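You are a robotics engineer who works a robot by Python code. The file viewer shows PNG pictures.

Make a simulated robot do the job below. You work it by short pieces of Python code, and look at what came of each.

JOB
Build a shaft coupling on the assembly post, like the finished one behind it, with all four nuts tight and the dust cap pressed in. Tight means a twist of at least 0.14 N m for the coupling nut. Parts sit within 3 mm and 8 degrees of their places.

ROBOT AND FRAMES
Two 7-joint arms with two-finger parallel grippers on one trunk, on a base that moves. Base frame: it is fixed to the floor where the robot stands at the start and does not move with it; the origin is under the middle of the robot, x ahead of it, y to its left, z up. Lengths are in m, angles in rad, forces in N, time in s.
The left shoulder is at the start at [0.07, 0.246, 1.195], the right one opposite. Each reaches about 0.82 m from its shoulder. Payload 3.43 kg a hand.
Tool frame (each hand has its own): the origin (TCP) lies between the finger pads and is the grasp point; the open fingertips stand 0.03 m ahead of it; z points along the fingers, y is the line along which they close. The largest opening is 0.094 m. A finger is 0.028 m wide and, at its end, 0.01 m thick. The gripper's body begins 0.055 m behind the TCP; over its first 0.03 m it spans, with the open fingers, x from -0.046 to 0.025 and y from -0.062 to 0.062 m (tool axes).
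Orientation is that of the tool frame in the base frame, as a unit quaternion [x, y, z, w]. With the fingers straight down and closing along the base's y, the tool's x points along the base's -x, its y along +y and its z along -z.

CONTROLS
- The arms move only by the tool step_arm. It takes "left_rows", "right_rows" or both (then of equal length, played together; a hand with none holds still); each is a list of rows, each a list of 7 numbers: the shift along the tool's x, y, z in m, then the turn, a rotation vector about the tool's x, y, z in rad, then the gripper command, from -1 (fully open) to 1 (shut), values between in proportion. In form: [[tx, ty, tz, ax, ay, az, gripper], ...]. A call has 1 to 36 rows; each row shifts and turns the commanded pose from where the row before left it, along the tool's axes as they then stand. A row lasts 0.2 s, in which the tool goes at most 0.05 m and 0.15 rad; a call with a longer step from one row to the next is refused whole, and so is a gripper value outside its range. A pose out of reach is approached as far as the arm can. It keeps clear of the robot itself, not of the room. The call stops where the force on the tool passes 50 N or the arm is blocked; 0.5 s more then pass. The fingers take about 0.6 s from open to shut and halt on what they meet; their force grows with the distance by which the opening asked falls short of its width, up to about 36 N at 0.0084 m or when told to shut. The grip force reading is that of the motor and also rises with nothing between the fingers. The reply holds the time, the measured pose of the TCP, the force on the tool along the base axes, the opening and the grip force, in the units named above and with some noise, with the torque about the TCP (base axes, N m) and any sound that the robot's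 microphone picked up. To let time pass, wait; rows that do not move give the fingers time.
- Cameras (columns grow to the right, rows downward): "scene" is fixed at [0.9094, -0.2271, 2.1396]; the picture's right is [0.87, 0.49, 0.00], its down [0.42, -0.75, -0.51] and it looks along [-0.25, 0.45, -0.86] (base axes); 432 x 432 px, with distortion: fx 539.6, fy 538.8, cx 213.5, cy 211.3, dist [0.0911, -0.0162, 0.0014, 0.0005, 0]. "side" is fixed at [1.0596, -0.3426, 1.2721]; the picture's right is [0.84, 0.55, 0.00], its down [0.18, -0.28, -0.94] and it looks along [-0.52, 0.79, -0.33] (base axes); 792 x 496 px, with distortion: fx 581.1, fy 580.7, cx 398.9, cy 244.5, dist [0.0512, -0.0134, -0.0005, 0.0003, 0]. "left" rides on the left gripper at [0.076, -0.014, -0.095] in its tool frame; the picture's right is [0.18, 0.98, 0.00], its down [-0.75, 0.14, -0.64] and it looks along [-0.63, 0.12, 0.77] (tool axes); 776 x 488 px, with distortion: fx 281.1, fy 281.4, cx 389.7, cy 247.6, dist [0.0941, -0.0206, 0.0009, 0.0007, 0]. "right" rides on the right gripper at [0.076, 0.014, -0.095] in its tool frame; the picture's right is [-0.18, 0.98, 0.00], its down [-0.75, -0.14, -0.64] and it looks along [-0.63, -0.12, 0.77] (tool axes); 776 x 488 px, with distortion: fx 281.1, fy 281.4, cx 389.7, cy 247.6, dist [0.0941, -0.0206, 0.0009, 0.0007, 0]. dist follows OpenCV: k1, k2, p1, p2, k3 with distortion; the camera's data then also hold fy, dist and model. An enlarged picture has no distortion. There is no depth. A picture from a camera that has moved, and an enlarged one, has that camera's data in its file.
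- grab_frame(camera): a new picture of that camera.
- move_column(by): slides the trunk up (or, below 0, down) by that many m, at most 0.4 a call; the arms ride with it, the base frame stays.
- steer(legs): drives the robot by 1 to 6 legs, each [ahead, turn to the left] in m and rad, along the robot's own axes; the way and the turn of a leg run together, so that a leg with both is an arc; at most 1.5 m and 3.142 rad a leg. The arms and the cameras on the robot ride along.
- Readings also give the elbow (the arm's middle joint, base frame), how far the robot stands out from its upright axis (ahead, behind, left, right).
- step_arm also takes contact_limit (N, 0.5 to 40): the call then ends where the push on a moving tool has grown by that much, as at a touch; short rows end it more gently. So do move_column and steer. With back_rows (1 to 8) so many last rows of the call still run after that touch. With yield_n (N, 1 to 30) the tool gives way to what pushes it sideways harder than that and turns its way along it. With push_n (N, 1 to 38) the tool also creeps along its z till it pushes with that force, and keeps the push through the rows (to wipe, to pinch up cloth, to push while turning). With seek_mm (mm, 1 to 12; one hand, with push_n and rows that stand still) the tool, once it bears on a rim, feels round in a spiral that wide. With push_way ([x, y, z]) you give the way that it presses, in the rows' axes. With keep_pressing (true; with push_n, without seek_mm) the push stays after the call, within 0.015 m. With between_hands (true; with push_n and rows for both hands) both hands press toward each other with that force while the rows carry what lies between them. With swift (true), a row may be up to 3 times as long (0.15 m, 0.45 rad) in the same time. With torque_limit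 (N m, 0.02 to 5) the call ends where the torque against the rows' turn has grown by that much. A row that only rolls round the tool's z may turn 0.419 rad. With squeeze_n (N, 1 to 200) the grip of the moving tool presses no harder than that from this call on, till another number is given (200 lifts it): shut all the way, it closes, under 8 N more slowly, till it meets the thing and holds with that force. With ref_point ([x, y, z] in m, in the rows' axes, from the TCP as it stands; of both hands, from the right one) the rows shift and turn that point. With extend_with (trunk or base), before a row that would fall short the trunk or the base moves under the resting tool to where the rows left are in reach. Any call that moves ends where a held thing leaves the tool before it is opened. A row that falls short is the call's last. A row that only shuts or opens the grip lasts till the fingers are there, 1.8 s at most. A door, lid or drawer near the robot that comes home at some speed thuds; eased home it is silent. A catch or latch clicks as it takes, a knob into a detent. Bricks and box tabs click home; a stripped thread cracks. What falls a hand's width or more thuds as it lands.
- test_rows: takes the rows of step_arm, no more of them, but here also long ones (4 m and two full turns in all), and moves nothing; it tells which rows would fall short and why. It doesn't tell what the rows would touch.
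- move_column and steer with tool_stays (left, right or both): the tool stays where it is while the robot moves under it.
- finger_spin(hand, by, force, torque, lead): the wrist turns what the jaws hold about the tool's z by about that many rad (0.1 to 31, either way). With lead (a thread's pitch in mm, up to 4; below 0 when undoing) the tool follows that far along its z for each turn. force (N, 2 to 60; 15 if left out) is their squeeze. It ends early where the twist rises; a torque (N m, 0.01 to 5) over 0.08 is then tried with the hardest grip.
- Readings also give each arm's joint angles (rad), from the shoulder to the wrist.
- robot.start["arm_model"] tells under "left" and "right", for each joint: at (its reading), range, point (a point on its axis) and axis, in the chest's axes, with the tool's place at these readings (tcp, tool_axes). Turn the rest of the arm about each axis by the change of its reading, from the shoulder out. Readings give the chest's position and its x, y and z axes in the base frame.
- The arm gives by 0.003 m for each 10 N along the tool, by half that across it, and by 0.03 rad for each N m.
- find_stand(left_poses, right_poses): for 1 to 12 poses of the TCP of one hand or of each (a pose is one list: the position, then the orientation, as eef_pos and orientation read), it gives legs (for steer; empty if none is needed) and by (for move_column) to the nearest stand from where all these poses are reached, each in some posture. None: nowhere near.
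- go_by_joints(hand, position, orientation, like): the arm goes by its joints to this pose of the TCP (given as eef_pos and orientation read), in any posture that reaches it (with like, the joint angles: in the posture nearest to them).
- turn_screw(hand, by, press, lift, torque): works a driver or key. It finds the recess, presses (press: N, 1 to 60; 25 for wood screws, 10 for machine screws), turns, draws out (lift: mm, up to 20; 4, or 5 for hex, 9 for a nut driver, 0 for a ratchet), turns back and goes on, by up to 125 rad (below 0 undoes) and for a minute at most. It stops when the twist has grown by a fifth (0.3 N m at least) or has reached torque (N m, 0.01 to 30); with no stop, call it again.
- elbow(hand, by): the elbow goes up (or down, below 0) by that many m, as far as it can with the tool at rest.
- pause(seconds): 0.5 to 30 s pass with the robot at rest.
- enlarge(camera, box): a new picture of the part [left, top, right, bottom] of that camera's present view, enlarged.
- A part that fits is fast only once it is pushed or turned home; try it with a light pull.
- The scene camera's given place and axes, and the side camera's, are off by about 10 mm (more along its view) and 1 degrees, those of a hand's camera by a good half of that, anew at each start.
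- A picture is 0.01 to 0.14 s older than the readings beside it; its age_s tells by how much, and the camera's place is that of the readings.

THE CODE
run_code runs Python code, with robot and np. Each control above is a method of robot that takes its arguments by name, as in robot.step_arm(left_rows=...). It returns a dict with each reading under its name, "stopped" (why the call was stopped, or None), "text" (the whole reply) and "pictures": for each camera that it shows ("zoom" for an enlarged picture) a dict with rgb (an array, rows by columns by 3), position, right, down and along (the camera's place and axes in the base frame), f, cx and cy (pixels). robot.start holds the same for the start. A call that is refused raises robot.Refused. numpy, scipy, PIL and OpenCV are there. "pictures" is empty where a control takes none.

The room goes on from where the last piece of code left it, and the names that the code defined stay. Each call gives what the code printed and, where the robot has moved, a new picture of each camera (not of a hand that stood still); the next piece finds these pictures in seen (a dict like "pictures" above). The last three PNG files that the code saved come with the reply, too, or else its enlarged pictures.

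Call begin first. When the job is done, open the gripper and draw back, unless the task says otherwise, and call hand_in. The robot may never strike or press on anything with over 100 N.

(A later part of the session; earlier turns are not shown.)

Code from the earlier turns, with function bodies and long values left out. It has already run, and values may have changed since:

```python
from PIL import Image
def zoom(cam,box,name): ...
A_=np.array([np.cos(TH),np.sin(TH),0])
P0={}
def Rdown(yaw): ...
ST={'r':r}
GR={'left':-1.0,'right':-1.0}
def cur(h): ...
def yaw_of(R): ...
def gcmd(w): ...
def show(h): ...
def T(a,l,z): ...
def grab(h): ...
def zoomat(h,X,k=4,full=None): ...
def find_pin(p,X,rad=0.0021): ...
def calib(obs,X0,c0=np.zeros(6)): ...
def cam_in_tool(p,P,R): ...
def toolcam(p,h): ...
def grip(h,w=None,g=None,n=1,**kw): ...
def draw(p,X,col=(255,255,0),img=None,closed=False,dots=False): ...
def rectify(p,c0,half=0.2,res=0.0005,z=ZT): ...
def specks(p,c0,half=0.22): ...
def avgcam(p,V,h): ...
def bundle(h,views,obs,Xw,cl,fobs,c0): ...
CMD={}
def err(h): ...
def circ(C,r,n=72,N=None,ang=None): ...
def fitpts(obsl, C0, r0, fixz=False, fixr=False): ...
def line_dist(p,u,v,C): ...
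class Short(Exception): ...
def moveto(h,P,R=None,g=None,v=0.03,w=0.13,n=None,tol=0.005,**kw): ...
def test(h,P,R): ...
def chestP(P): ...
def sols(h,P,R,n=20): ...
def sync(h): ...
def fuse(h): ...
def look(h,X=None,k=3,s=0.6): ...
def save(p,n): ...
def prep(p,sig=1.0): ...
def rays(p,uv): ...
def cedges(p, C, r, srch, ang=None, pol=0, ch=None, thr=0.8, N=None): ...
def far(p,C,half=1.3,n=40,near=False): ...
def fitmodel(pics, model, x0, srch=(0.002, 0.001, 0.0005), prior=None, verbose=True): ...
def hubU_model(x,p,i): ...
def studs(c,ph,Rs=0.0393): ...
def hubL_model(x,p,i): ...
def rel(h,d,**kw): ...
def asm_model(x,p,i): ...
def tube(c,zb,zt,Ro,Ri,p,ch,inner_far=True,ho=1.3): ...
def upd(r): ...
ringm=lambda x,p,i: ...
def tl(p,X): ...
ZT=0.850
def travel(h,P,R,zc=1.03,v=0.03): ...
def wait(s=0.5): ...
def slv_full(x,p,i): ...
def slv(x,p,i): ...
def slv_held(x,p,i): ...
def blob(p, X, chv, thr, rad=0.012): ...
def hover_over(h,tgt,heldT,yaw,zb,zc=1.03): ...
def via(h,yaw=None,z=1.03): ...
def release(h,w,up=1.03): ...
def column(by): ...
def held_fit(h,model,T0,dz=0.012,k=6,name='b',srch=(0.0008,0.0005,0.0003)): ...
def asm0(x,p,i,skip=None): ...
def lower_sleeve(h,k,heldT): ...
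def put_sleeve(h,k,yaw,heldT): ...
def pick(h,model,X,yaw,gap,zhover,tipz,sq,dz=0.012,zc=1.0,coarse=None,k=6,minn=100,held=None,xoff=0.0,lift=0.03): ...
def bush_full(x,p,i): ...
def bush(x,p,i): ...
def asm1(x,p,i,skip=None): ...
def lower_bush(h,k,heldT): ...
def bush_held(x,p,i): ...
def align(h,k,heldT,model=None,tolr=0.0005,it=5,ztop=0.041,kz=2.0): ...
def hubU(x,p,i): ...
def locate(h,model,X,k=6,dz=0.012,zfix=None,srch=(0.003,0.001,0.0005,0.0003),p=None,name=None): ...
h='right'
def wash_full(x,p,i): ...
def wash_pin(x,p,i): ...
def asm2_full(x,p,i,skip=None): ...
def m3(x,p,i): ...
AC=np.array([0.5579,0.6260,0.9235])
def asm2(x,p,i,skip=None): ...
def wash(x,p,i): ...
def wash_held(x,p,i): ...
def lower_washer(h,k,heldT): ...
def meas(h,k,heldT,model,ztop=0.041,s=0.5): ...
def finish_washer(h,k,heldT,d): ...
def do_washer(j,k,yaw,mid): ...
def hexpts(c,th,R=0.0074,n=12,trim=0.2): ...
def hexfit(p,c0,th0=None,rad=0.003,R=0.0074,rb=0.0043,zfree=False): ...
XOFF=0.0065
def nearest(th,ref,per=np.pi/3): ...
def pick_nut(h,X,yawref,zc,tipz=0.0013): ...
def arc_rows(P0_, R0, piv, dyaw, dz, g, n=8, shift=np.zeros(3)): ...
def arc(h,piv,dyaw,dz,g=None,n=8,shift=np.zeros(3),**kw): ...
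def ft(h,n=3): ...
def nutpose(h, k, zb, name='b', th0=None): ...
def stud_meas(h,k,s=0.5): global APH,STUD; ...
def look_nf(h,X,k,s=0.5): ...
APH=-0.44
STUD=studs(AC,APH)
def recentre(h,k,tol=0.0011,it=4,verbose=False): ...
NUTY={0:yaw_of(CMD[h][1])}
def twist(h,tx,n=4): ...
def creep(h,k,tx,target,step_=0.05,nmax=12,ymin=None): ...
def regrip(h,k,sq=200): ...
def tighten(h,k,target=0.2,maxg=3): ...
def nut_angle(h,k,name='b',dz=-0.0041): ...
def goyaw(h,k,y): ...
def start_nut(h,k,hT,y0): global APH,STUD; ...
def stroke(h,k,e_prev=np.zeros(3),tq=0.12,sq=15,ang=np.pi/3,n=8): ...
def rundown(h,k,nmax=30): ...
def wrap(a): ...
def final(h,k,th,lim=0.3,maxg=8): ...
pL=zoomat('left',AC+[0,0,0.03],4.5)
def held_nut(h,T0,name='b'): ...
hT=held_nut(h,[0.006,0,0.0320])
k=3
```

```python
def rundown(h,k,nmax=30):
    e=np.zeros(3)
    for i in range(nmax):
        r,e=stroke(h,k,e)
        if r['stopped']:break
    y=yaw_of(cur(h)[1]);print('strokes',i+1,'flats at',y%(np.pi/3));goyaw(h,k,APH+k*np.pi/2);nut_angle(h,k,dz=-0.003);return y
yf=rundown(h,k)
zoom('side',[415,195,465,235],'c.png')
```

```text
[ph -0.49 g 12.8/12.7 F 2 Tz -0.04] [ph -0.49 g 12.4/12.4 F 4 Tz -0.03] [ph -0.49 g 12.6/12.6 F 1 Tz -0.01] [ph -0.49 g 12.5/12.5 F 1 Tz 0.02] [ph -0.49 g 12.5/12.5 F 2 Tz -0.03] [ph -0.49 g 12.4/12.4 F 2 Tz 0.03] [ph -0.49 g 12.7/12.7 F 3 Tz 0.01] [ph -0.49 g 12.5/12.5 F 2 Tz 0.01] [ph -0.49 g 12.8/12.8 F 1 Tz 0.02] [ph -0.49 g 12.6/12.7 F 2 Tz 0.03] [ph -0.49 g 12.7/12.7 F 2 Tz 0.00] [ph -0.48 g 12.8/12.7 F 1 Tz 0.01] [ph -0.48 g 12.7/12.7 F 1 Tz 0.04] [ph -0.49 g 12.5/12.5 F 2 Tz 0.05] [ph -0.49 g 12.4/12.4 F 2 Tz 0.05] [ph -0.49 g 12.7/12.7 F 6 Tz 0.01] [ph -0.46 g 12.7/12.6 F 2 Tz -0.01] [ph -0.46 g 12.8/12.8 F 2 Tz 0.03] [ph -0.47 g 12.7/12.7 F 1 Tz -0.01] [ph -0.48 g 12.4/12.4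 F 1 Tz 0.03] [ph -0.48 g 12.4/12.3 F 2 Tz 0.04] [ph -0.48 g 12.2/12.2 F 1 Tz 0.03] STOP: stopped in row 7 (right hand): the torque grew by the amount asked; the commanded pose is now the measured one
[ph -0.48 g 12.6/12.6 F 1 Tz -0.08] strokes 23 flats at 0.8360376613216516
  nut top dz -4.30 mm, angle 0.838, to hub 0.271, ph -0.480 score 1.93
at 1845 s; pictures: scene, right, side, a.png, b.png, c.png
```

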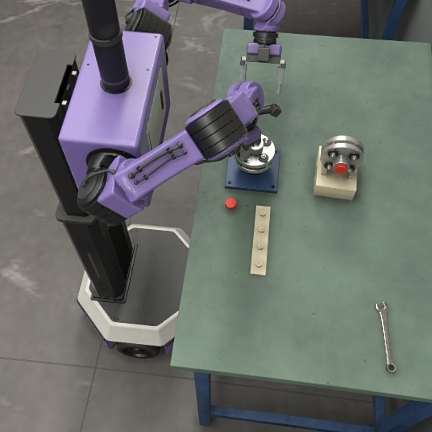

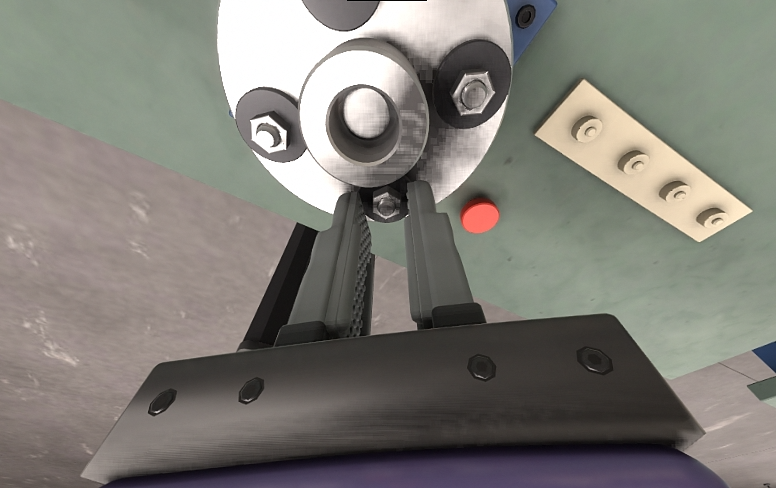

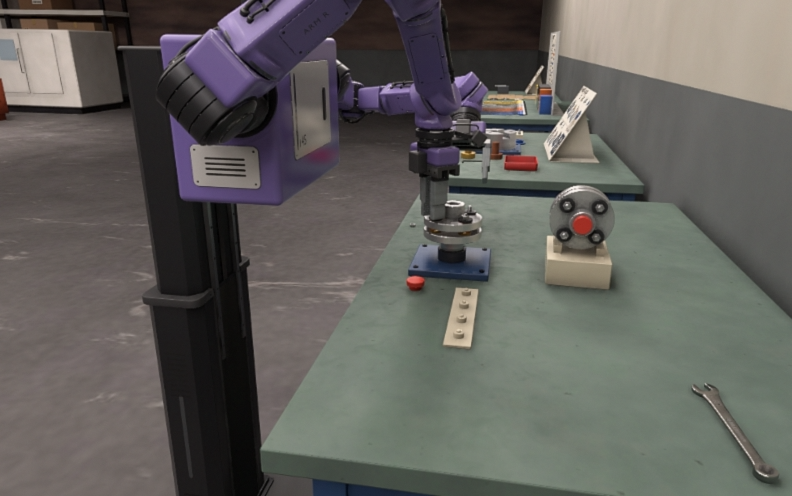

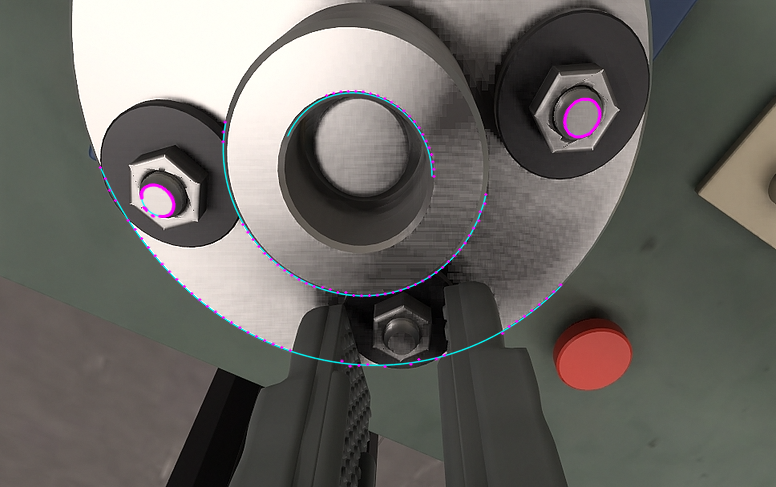

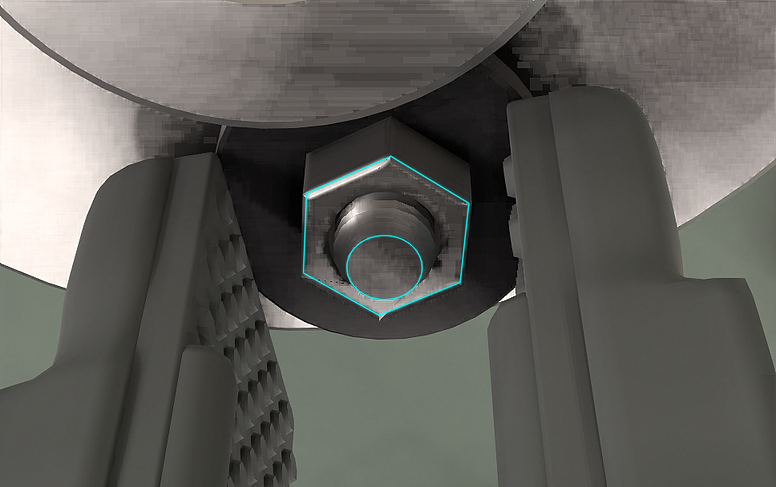

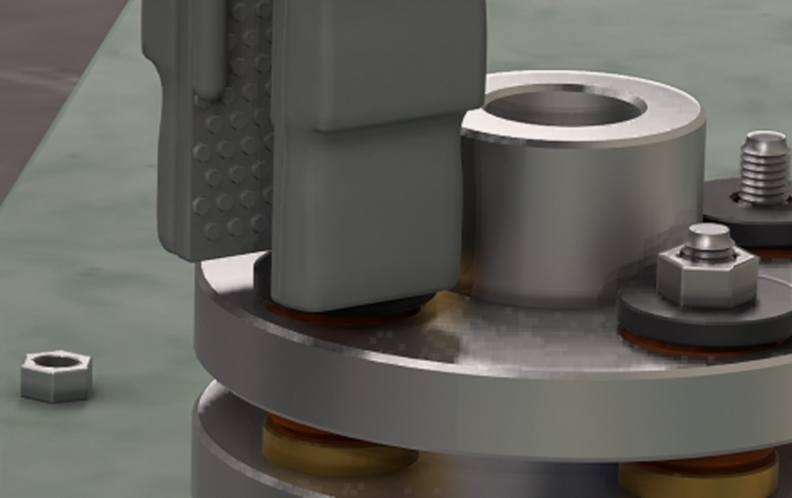

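```python
def final(h,k,th,lim=0.3,maxg=8):
    good=0
    for g_ in range(maxg):
        cen=APH+k*np.pi/2;y=nearest(th,cen+0.11)
        t_=goyaw(h,k,y);grip(h,g=1,squeeze_n=200);wait(0.5);g0=ST['r'][h+'_finger_gap'];P,R=CMD[h]
        ang=min(wrap(y-(cen-0.62)),np.pi/3)
        r=arc(h,P+R.apply([t_[0],0,0]),-ang,-ang*0.0002,n=max(3,int(np.ceil(ang/0.08))),torque_limit=lim)
        y1=yaw_of(cur(h)[1]);turned=wrap(y-y1)
        print('grip at %.2f gap %.1f: asked %.2f turned %.2f gap %.1f'%(wrap(y-cen),g0*1000,ang,turned,r[h+'_finger_gap']*1000),'stop' if r['stopped'] else 'free','ph %.3f'%APH,r[h+'_wrist_torque'])
        th=y1+(0.04 if r['stopped'] else 0)
        if r[h+'_finger_gap']>0.0127 or g0>0.0127:
            goyaw(h,k,cen);th=nut_angle(h,k,dz=-0.004)[0]
        if r['stopped'] and turned<0.15:good+=1
        if good>=2:break
    goyaw(h,k,APH+k*np.pi/2);nut_angle(h,k,dz=-0.004);return good>=2
print(final(h,k,yf))
```

```text
grip at -0.25 gap 12.0: asked 0.37 turned 0.36 gap 12.0 free ph -0.481 [0.06, 0.02, 0.15]
STOP: stopped in row 14 (right hand): the torque grew by the amount asked; the commanded pose is now the measured one
grip at 0.44 gap 12.2: asked 1.05 turned 1.02 gap 12.5 stop ph -0.482 [0.02, 0.0, 0.08]
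grip at 0.50 gap 12.3: asked 1.05 turned 1.05 gap 13.6 free ph -0.485 [0.02, 0.0, 0.01]
  nut top dz -4.50 mm, angle 0.236, to hub 0.724, ph -0.488 score 1.95
STOP: stopped in row 3 (right hand): the torque grew by the amount asked; the commanded pose is now the measured one
grip at 0.20 gap 12.3: asked 0.82 turned 0.05 gap 12.1 stop ph -0.489 [0.0, -0.06, 0.09]
STOP: stopped in row 3 (right hand): the torque grew by the amount asked; the commanded pose is now the measured one
grip at 0.19 gap 12.0: asked 0.81 turned 0.06 gap 12.5 stop ph -0.489 [-0.01, -0.01, 0.07]
  nut top dz -4.50 mm, angle 0.209, to hub 0.698, ph -0.489 score 1.90
True
at 1885 s; pictures: scene, side, a.png, b.png
```

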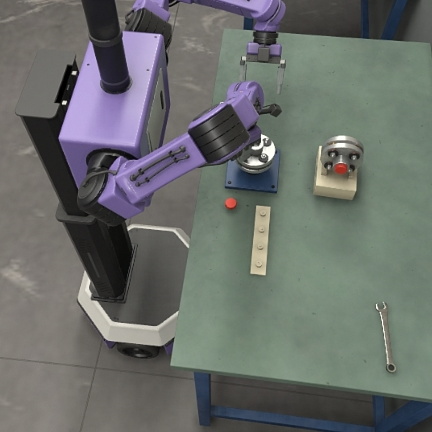

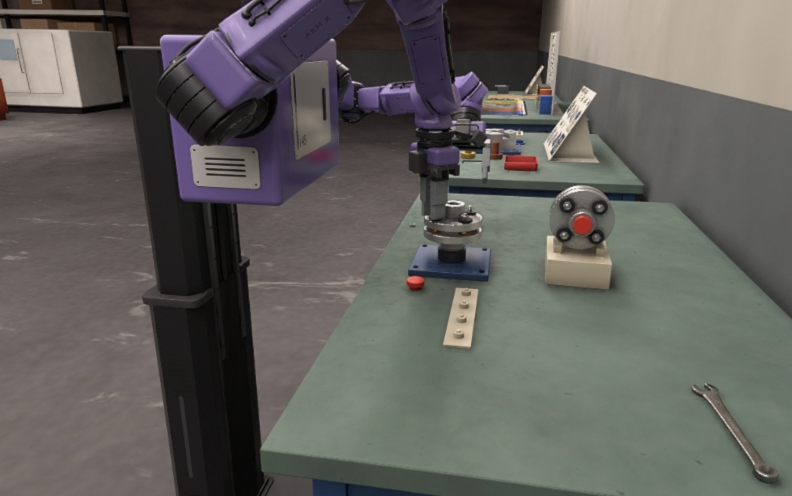

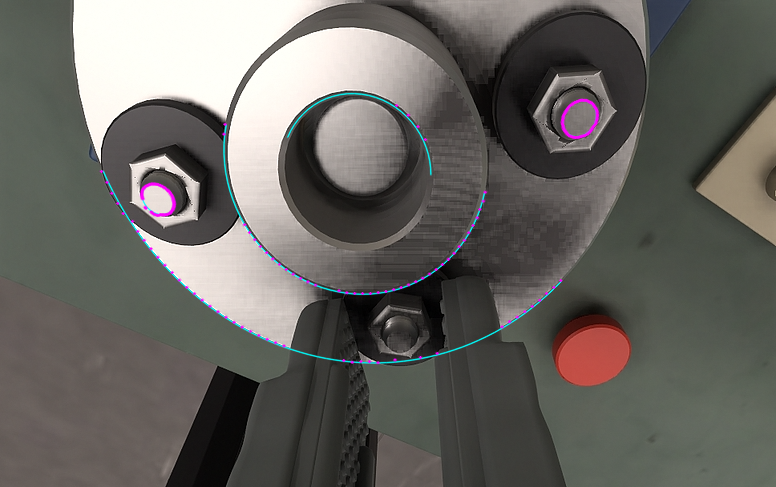

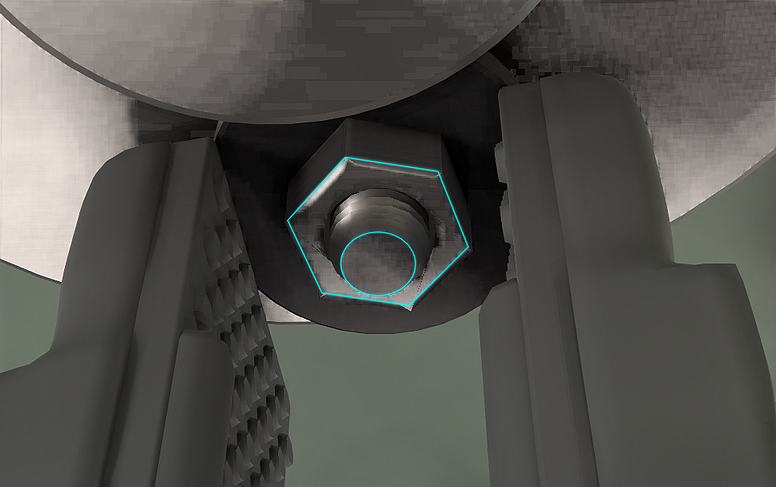

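```python
moveto(h,np.r_[CMD[h][0][:2],1.04],v=0.01,tol=0.008);wait(0.5);sync(h)
via(h,-1.2,1.04);moveto(h,T(0.86,-0.03,0.99),-1.0)
column(0.06)
h='left'
moveto(h,T(0.76,0.58,0.97),-0.6);show(h)
test(h,np.r_[P0['nutD'][:2],0.92],-0.6);test(h,np.r_[P0['nutD'][:2],0.88],-0.6)
test(h,np.r_[P0['nutD'][:2],0.92],-1.8)
```

```text
err mm [ 0.8  0.1 -0.3] rot mrad [-0. -1.  0.]
err mm [-0.1  0.6  0.4] rot mrad [2. 1. 1.]
[-0.833, 0.007]
left [0.476  0.83   0.9701] yaw -0.597 tilt [0.004 0.005] F [-0.1, -0.6, 0.0] T [0.04, 0.02, 0.03] gap 0.094 gf 0.0 q [2.313, 1.4, 0.483, 2.255, -1.293, -1.452, 0.236]
left hand would fall short: row 6 (row 6: joint 4 at its end (1 is at the shoulder); short by 0.007 m and 0.0 rad; the last pose is in reach with the trunk moved by -0.3 m; with extend_with the robot looks for a place from which the rows are in reach)
every row is in reach
left hand would fall short: row 11 (row 11: joint 4 at its end (1 is at the shoulder); short by 0.005 m and 0.035 rad; the last pose is in reach with the trunk moved by -0.3 m; with extend_with the robot looks for a place from which the rows are in reach)
at 1897 s; pictures: scene, right, left, side
```

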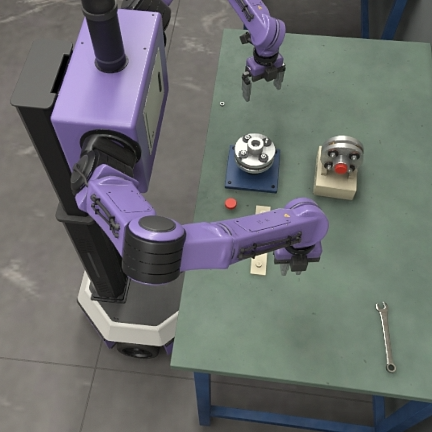

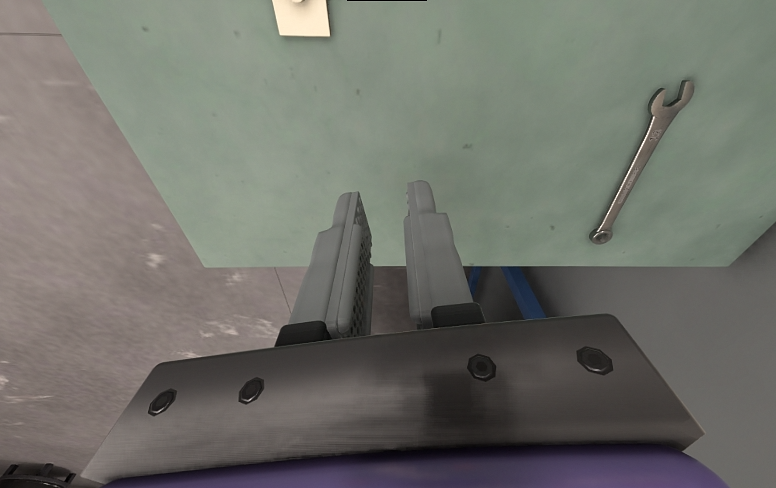

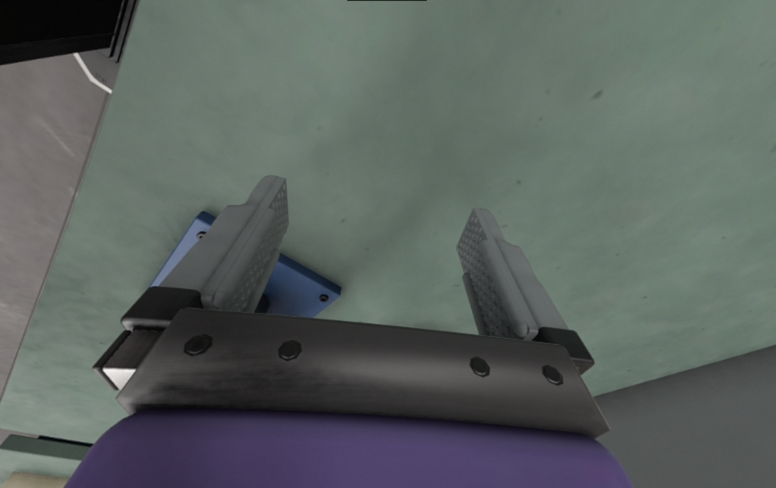

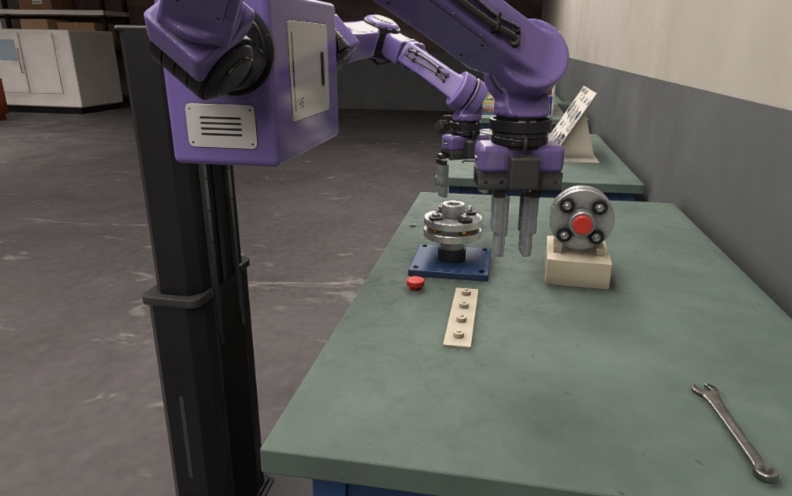

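```python
def pick_nut(h,X,yawref,zc,tipz=0.0013,zh=0.905,lift=0.03):
    X=np.r_[X[:2],ZT+0.0064]
    if abs(GR[h]-gcmd(0.032))>1e-3:grip(h,0.032)
    travel(h,np.r_[X[:2],zh],yawref,zc=zc,v=0.015)
    p=look(h,X,6);c_,th,sc_,img=hexfit(p,X,rad=0.006,R=0.0075);save(img,'a');print('  nut',c_,th,sc_);assert sc_>1.4
    yaw=nearest(th,yawref);R=Rdown(yaw)
    Pk=CMD[h][0]+(c_-p['tcp'])-R.apply([XOFF,0,0])+[0,0,-0.0064+tipz+0.0303]
    moveto(h,np.r_[Pk[:2],zh],R)
    r=moveto(h,Pk+[0,0,0.007],v=0.005,contact_limit=3);assert not r['stopped']
    p=look(h,c_,6);c_,th,sc_,img=hexfit(p,c_,rad=0.002,R=0.0075);save(img,'a');t_=tl(p,c_);print('  nut',c_,nearest(th,yaw)-yaw,sc_,t_*1000);assert sc_>1.4
    d=R.apply([t_[0]-XOFF,t_[1],0]);assert np.linalg.norm(d)<0.003
    Pk=CMD[h][0]+d;moveto(h,Pk,yaw+0.5*(nearest(th,yaw)-yaw),n=2)
    r=moveto(h,Pk-[0,0,0.012],v=0.0012,contact_limit=2.5);assert r['stopped'];print('  touch',cur(h)[0])
    assert cur(h)[0][2]<ZT+0.0303+0.002
    rel(h,[0,0,tipz+0.0003],n=1)
    p=look(h,c_,6);c_,th,sc_,img=hexfit(p,c_,rad=0.0015,R=0.0075);save(img,'a');t_=tl(p,c_);print('  nut',c_,nearest(th,yaw_of(p['Rtool']))-yaw_of(p['Rtool']),sc_,t_*1000)
    assert abs(t_[0]-XOFF)<0.002 and abs(t_[1])<0.003
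    grip(h,g=1,squeeze_n=15);wait(0.5);show(h)
    rel(h,[0,0,lift],v=0.006);show(h)
    return held_nut(h,[t_[0],0,t_[2]+0.0064])
grip(h,0.032);moveto(h,T(0.71,0.60,0.90),0.0,v=0.015)
hT=pick_nut(h,P0['nutD']+0.004*A_,0.0,0.897,zh=0.897,lift=0.014)
```

```text
nut [0.3588 0.8017 0.8564] 0.9536048031018978 2.3908815383911133
  nut [0.3584 0.8028 0.8564] 0.005848382042020206 2.581732749938965 [ 6.8688 -0.0372 32.2761]
STOP: stopped in row 11 (left hand): the force on the tool changed by as much as was asked; the commanded pose now lies on the row's line, as far along as the tool got
  touch [0.364  0.8021 0.8802]
  nut [0.3585 0.8023 0.8564] 0.0034235567677668444 2.5496814250946045 [ 5.7573 -0.3008 25.1972]
left [0.3646 0.8027 0.8816] yaw -0.092 tilt [0.    0.002] F [0.31, 0.34, 0.47] T [0.0, 0.0, -0.02] gap 0.0127 gf 12.2 q [2.089, 1.963, 0.387, 2.419, -1.794, -1.539, 0.63]
left [0.3645 0.8029 0.8956] yaw -0.092 tilt [0.004 0.002] F [-0.5, 0.3, -0.4] T [0.01, 0.0, -0.01] gap 0.0127 gf 12.3 q [2.058, 1.99, 0.461, 2.454, -1.747, -1.592, 0.634]
  held nut [ 6.37 -0.17 31.6 ] r 4.31 82 inl 0.98
at 1914 s; pictures: scene, left, side, a.png, b.png
```

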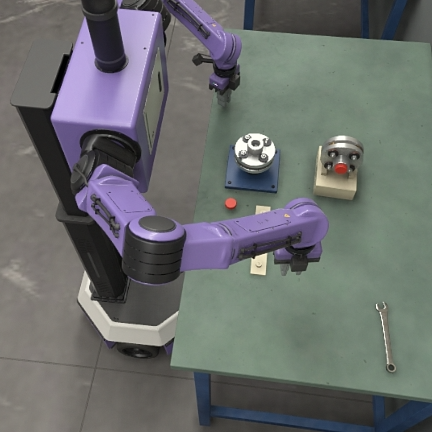

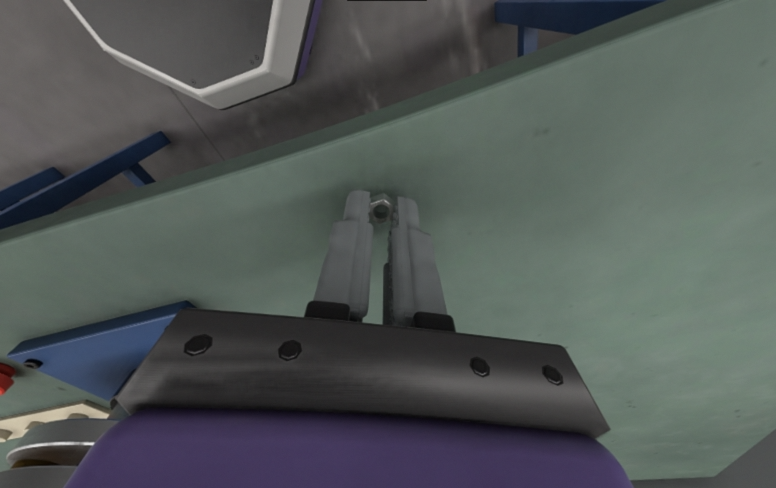

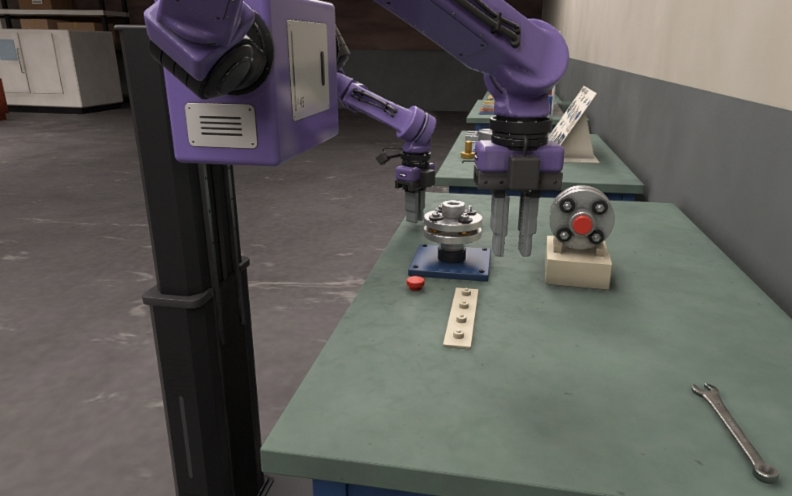

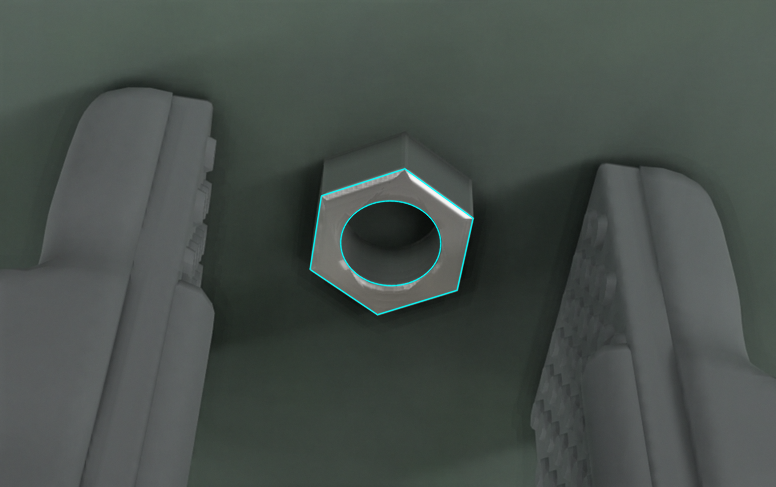

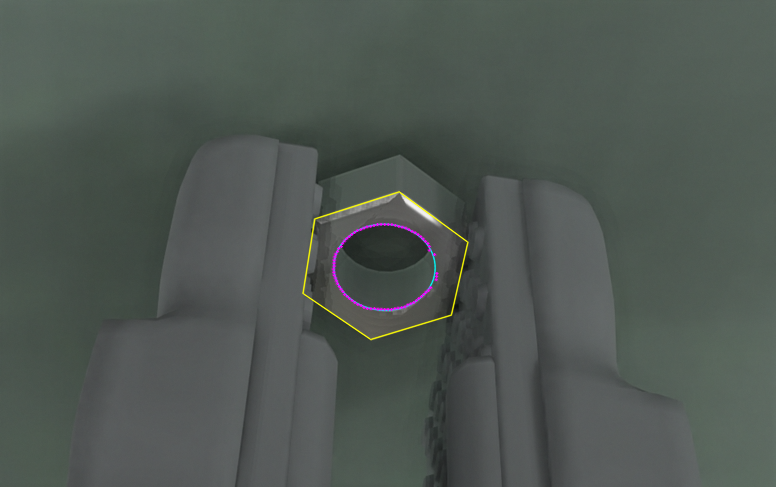

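```python
show('left'); show('right'); print(h,hT,APH,AC,STUD)
```

```text
left [0.3646 0.803  0.8952] yaw -0.092 tilt [ 0.002 -0.   ] F [0.23, 0.11, -0.21] T [-0.01, 0.01, 0.0] gap 0.0127 gf 12.4 q [2.058, 1.99, 0.461, 2.452, -1.747, -1.59, 0.634]
right [0.8041 0.3068 1.0509] yaw -0.999 tilt [-0.003  0.004] F [-0.14, -0.31, 0.13] T [-0.03, -0.01, -0.02] gap 0.0213 gf 0.1 q [2.436, 0.843, 0.466, 1.939, 1.648, 1.253, -1.419]
left [ 0.0064 -0.0002  0.0316] -0.48879861900518434 [0.5579 0.626  0.9235] [[0.5926 0.6075 0.9235]
 [0.5764 0.6607 0.9235]
 [0.5232 0.6445 0.9235]
 [0.5394 0.5913 0.9235]]
at 1914 s; pictures: none, as the robot has not moved
```

```python
moveto(h,T(0.72,0.60,0.905),v=0.015)
moveto(h,T(0.77,0.56,1.0),v=0.02)
moveto(h,T(0.78,0.55,1.04),v=0.02);wait(0.5);show(h)
```

```text
left [0.5071 0.8097 1.0399] yaw -0.092 tilt [ 0.004 -0.   ] F [-0.28, 0.3, 0.23] T [-0.02, 0.0, 0.01] gap 0.0127 gf 12.3 q [2.473, 1.227, 0.515, 2.25, -1.035, -1.497, 0.801]
at 1921 s; pictures: scene, left, side
```

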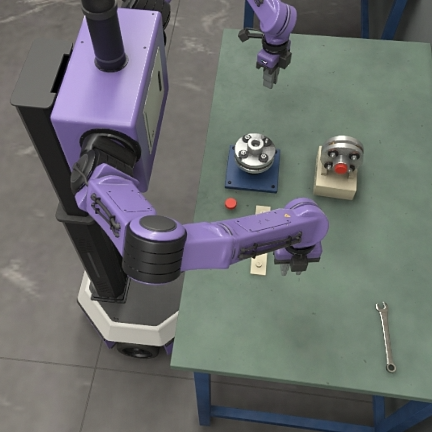

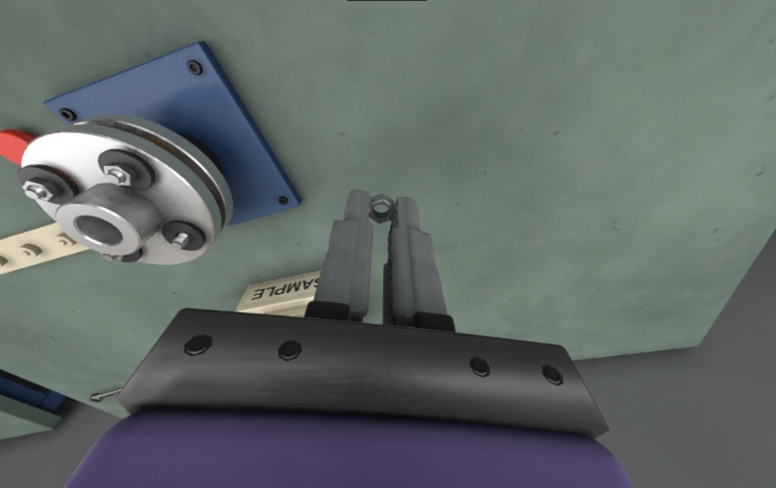

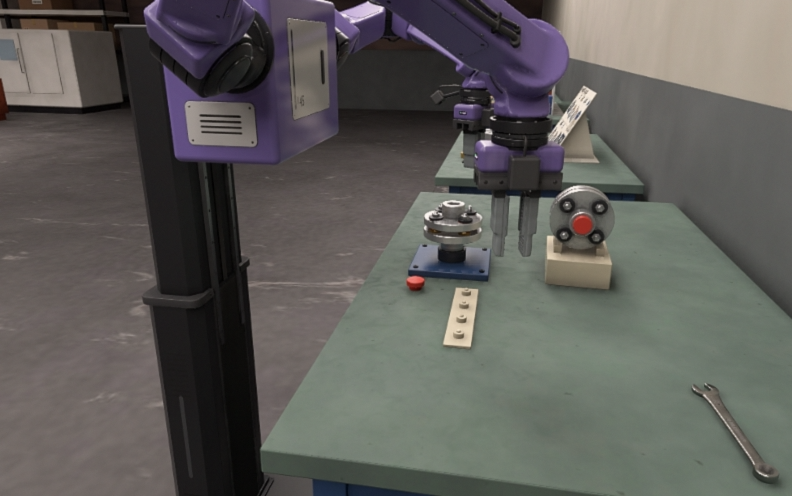

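```python
k=1;y0=APH+np.pi/2+np.pi/6
R=Rdown(y0);P=np.r_[STUD[k][:2],0.9645+0.004]-R.apply(hT);print(P)
print(test(h,P,y0))
```

```text
[0.576  0.6671 1.0001]
every row is in reach
{'stopped': None, 'text': 'every row is in reach', 'every row is in reach': '', 'pictures': {}}
at 1921 s; pictures: scene, side
```

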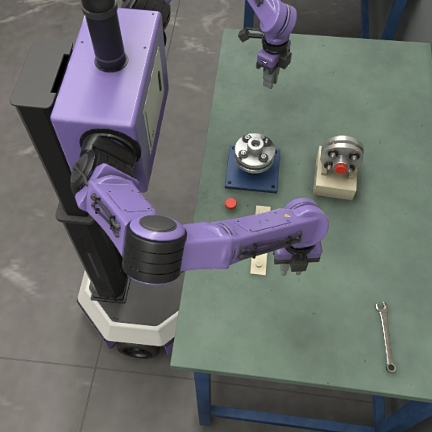

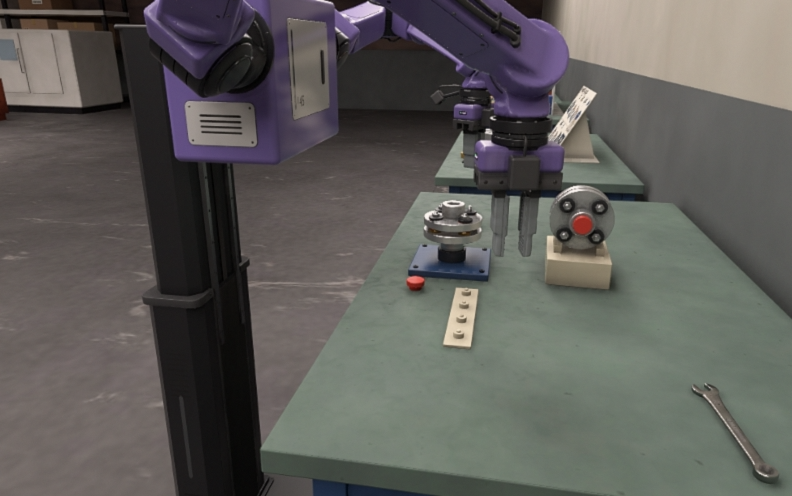

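```python
hover_over(h,STUD[k],hT,y0,0.9645+0.008,zc=1.04);wait(0.5);show(h)
t_,xa,inf=stud_meas(h,k);print(t_,xa,inf['n'],inf['inl'],hT)
save(zoomat(h,STUD[k]+[0,0,0.043],5),'b')
```

```text
left [0.5766 0.6682 1.0051] yaw 1.610 tilt [-0.001 -0.001] F [-0.07, -0.12, 0.26] T [-0.01, -0.03, 0.0] gap 0.0127 gf 12.1 q [2.342, 0.407, 0.583, 2.135, -0.881, -0.894, 2.611]
[0.0072 0.0011 0.04  ] [ 0.5571  0.6255  0.9232 -0.4859] 379 0.7447368421052631 [ 0.0064 -0.0002  0.0316]
at 1928 s; pictures: scene, left, side, a.png, b.png
```

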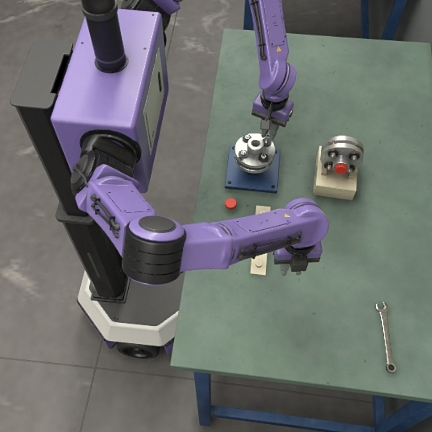

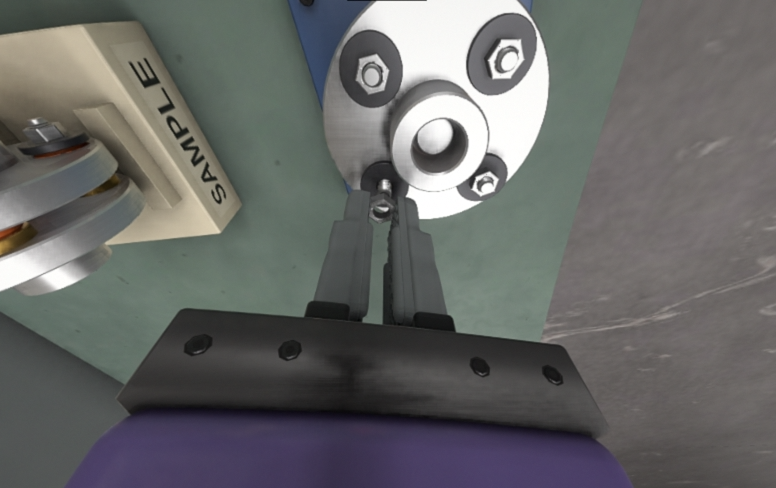

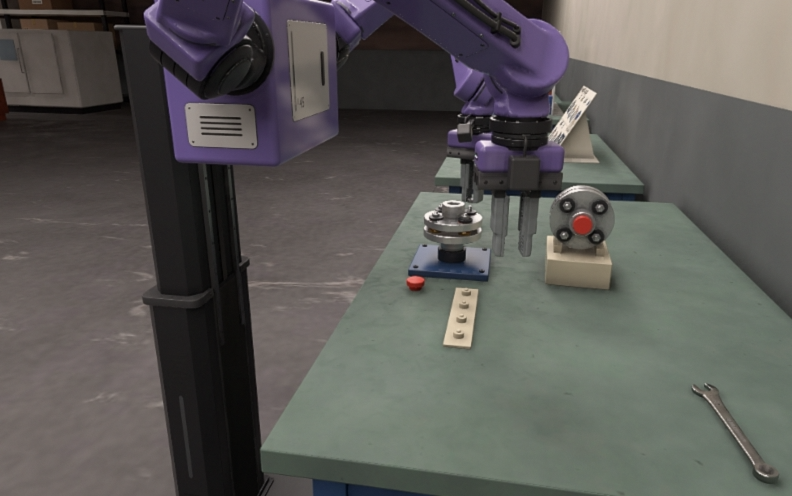

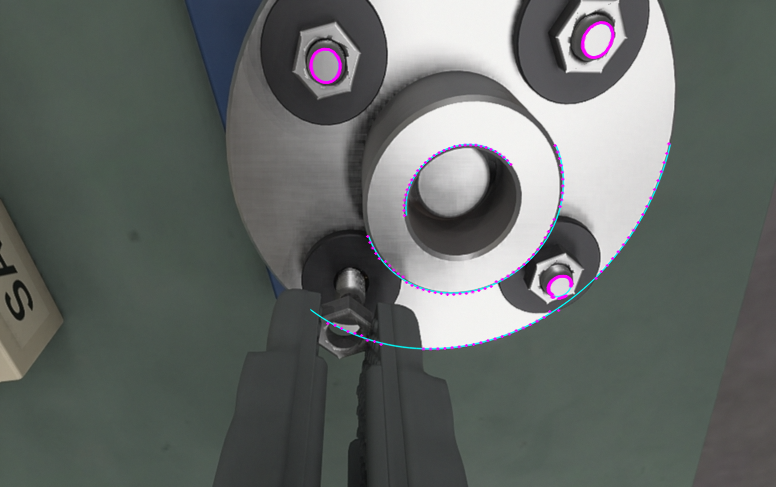

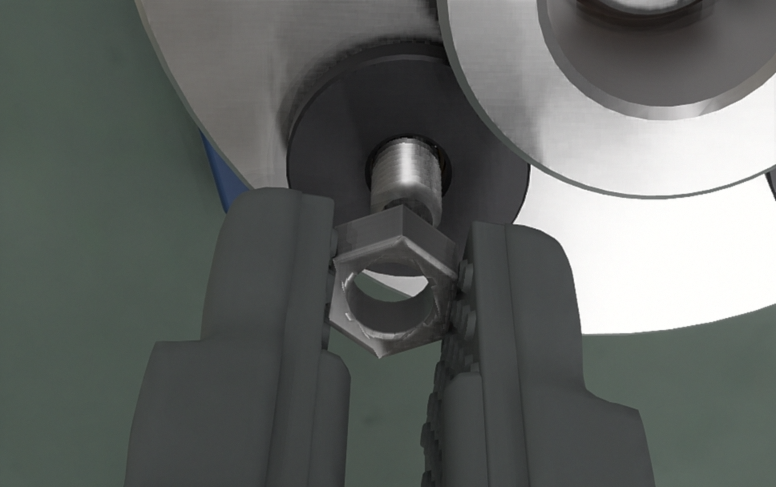

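```python
APH=0.5*(APH+xa[3]);STUD=studs(AC,APH)
rel(h,[0,0,-0.004],v=0.004)
d=align(h,k,hT,model=asm2,tolr=0.0004,it=6)
for tr in range(3):
    Pk=CMD[h][0].copy()
    r=moveto(h,Pk+[0,0,d[2]-0.008],v=0.0008,contact_limit=2.5);wait(0.5);show(h)
    d=meas(h,k,hT,asm2)
    if d[2]>0.0030:break
    rel(h,np.r_[d[:2],0],n=2)
save(zoomat(h,STUD[k]+[0,0,0.043],6),'b');print(d,tr)
```

```text
asm [ 0.5572  0.6252  0.9233 -0.4866] n 383 inl 0.78 d mm [-1.45 -0.62 -3.99]
  asm [ 0.5574  0.6252  0.9234 -0.4862] n 372 inl 0.79 d mm [-0.38 -0.45 -4.31]
  asm [ 0.5572  0.6256  0.9231 -0.4877] n 372 inl 0.77 d mm [ 0.51 -0.18 -4.17]
  asm [ 0.5575  0.6253  0.9233 -0.4865] n 372 inl 0.78 d mm [ 0.18  0.24 -4.85]
STOP: stopped in row 14 (left hand): the force on the tool changed by as much as was asked; the commanded pose now lies on the row's line, as far along as the tool got
left [0.5758 0.6657 0.9921] yaw 1.610 tilt [ 0.    -0.003] F [-0.23, 0.06, 0.21] T [0.02, -0.02, 0.02] gap 0.0127 gf 12.6 q [2.318, 0.38, 0.567, 2.129, -0.915, -0.85, 2.621]
  asm [ 0.5575  0.6251  0.9236 -0.4818] n 375 inl 0.80 d mm [-0.04  0.66  4.16]
[-0.      0.0007  0.0042] 0
at 1944 s; pictures: scene, left, side, a.png, b.png
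```

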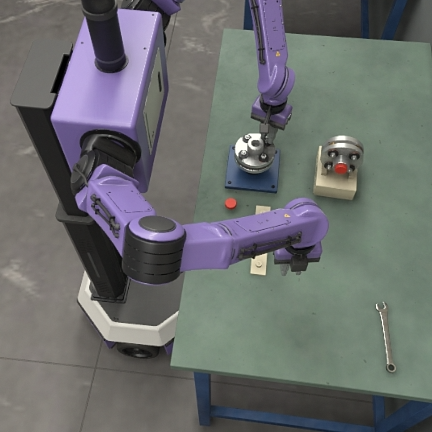

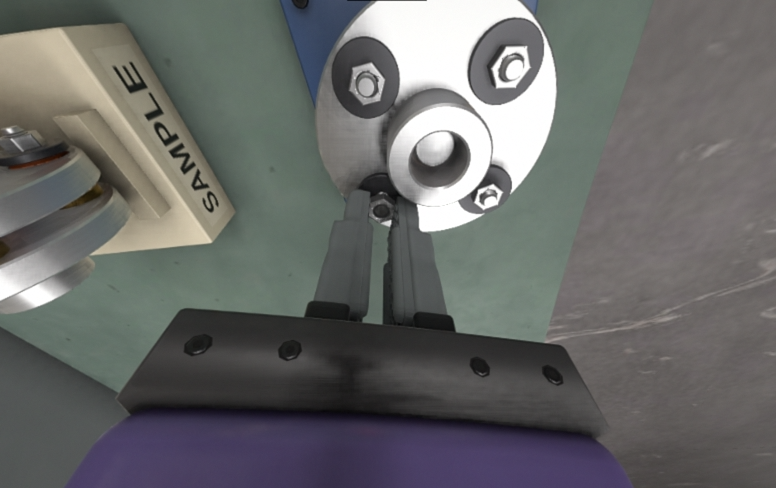

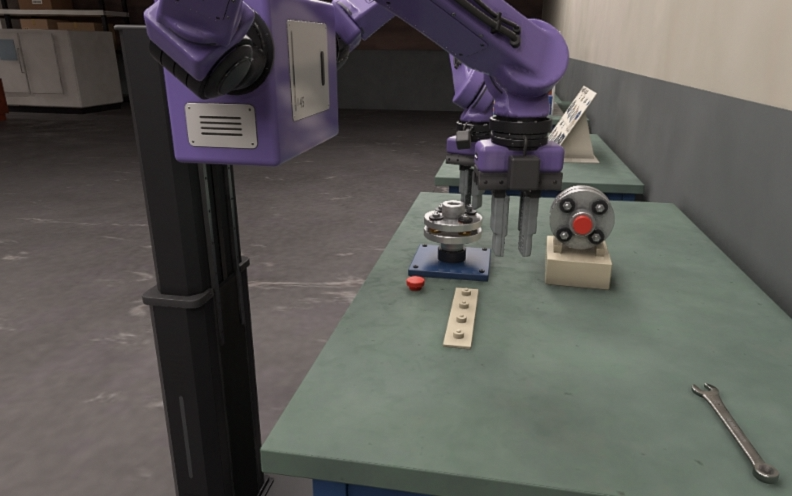

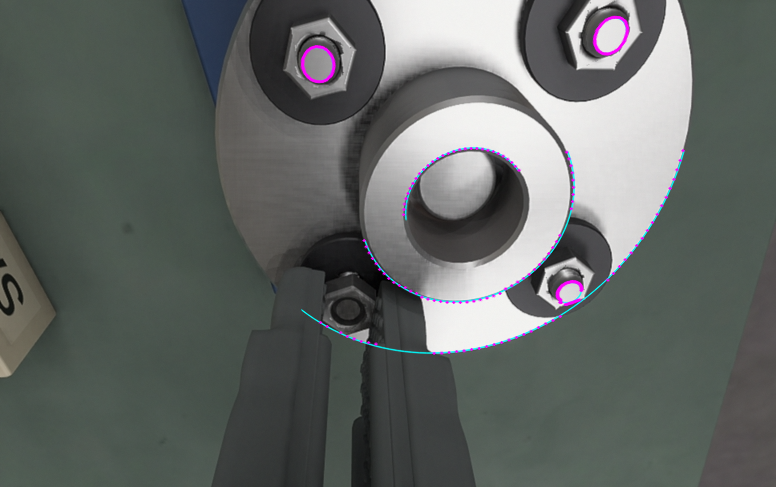

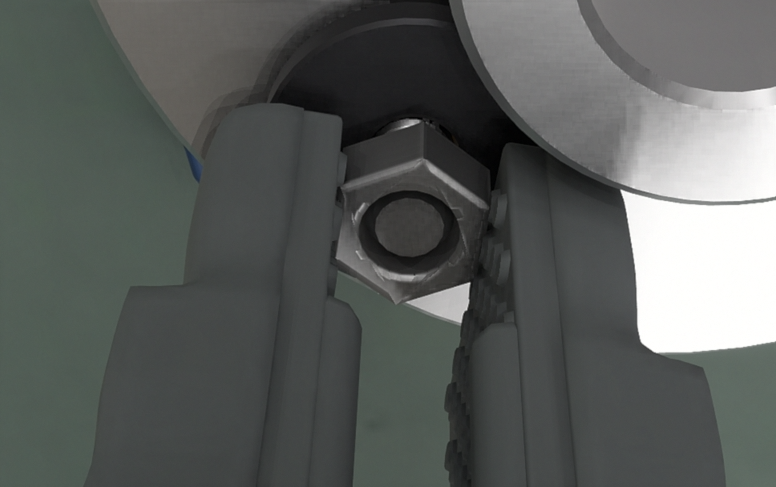

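```python
rel(h,np.r_[d[:2]*0.5,-0.0007],n=1);print('push',ft(h,1))
NUTY[k]=yaw_of(CMD[h][1]);P,R=CMD[h]
r=arc(h,P+R.apply(hT),-np.pi/3,-0.0002,torque_limit=0.15);print('turned',ft(h,1))
d=meas(h,k,hT,asm2)
rel(h,[0,0,0.002],n=2);print('pull',ft(h,2));rel(h,[0,0,-0.0012],n=2)
save(zoomat(h,STUD[k]+[0,0,0.043],6),'b');show(h)
print(XOFF)
```

```text
push (array([ 0.99, -2.03, -0.03]), array([-0.06, -0.03,  0.  ]))
turned (array([-0.42, -0.03,  0.26]), array([-0.03,  0.02,  0.01]))
  asm [ 0.5578  0.6256  0.9229 -0.471 ] n 292 inl 0.80 d mm [0.36 0.42 4.24]
pull (array([-0.72 , -0.54 , -2.995]), array([-0.01 , -0.01 ,  0.005]))
left [0.5798 0.6646 0.9913] yaw 0.561 tilt [-0.001  0.002] F [-0.3, -1.2, -1.3] T [-0.01, 0.04, -0.01] gap 0.0127 gf 12.1 q [2.175, 0.524, 0.719, 2.11, -1.031, -1.051, 1.714]
0.0065
at 1950 s; pictures: scene, left, side, a.png, b.png
```

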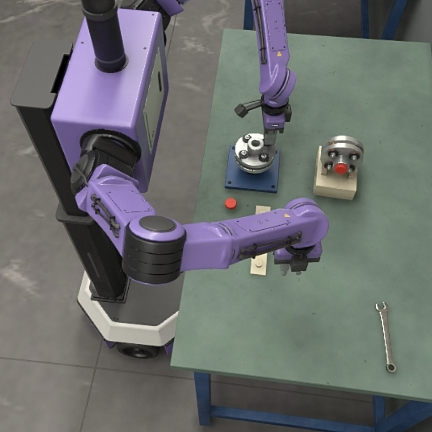

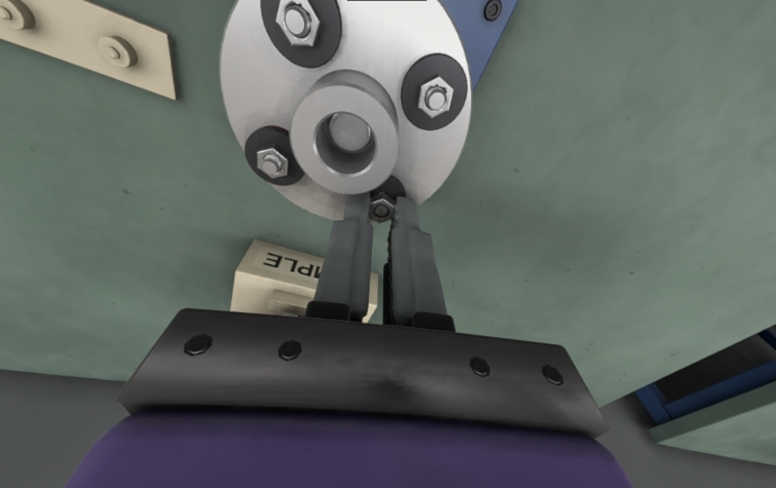

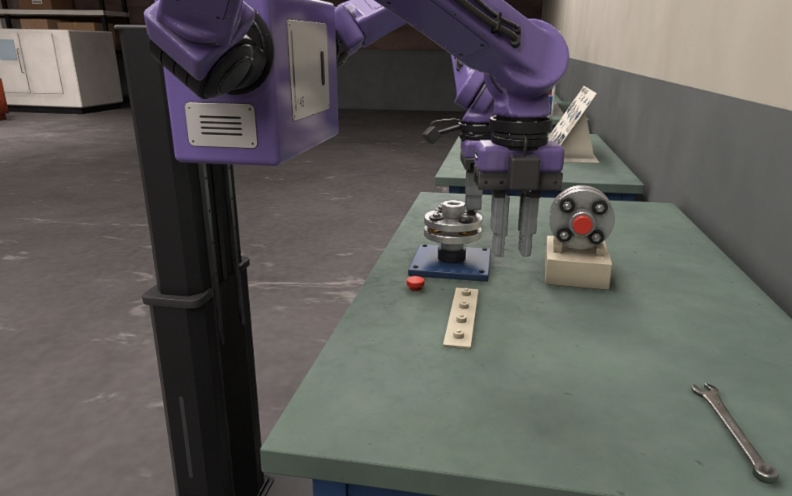

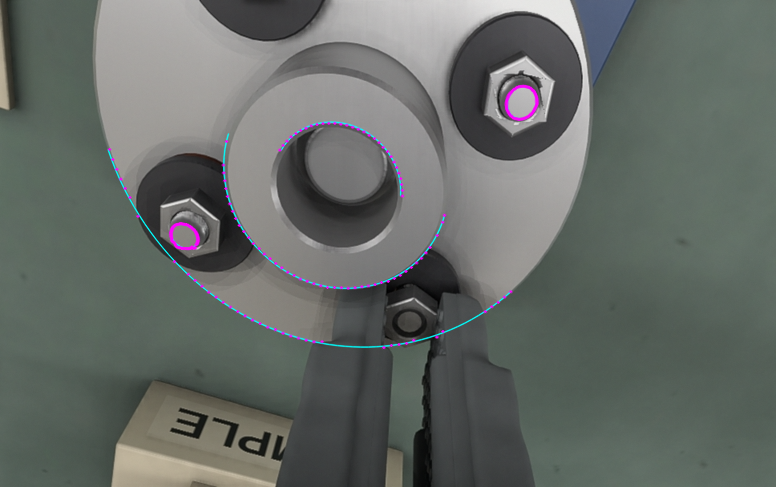

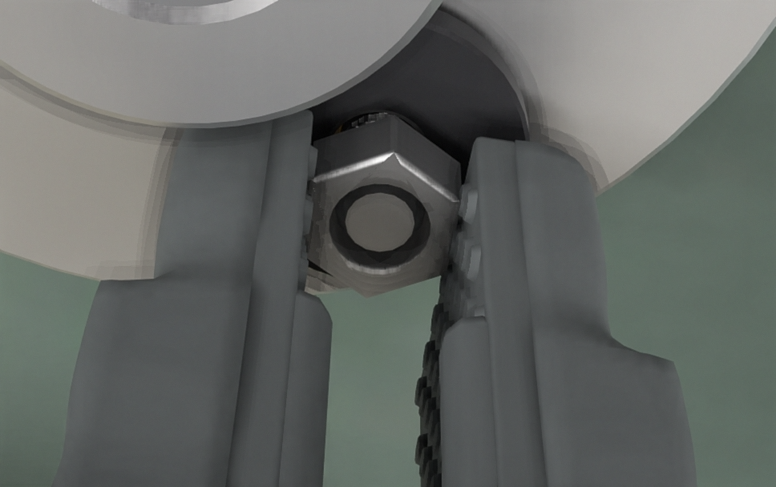

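```python
e=np.zeros(3)
for i in range(6):
    r,e=stroke(h,k,e)
    if r['stopped']:break
save(zoomat(h,STUD[k]+[0,0,0.040],6),'b');show(h)
```

```text
[ph -0.47 g 12.6/12.6 F 1 Tz 0.04] [ph -0.49 g 18.8/19.2 F 10 Tz -0.06] [ph -0.49 g 14.0/13.9 F 6 Tz 0.06] [ph -0.49 g 19.0/19.0 F 9 Tz -0.03] [ph -0.49 g 19.5/18.9 F 11 Tz -0.08] [ph -0.49 g 18.6/19.5 F 10 Tz -0.10] left [0.5828 0.6657 0.9856] yaw 0.563 tilt [-0.008  0.012] F [-5.7, 7.9, 1.7] T [0.28, 0.26, -0.1] gap 0.0195 gf 15.6 q [2.154, 0.504, 0.721, 2.084, -1.033, -1.059, 1.721]
at 2029 s; pictures: scene, left, side, a.png, b.png
```

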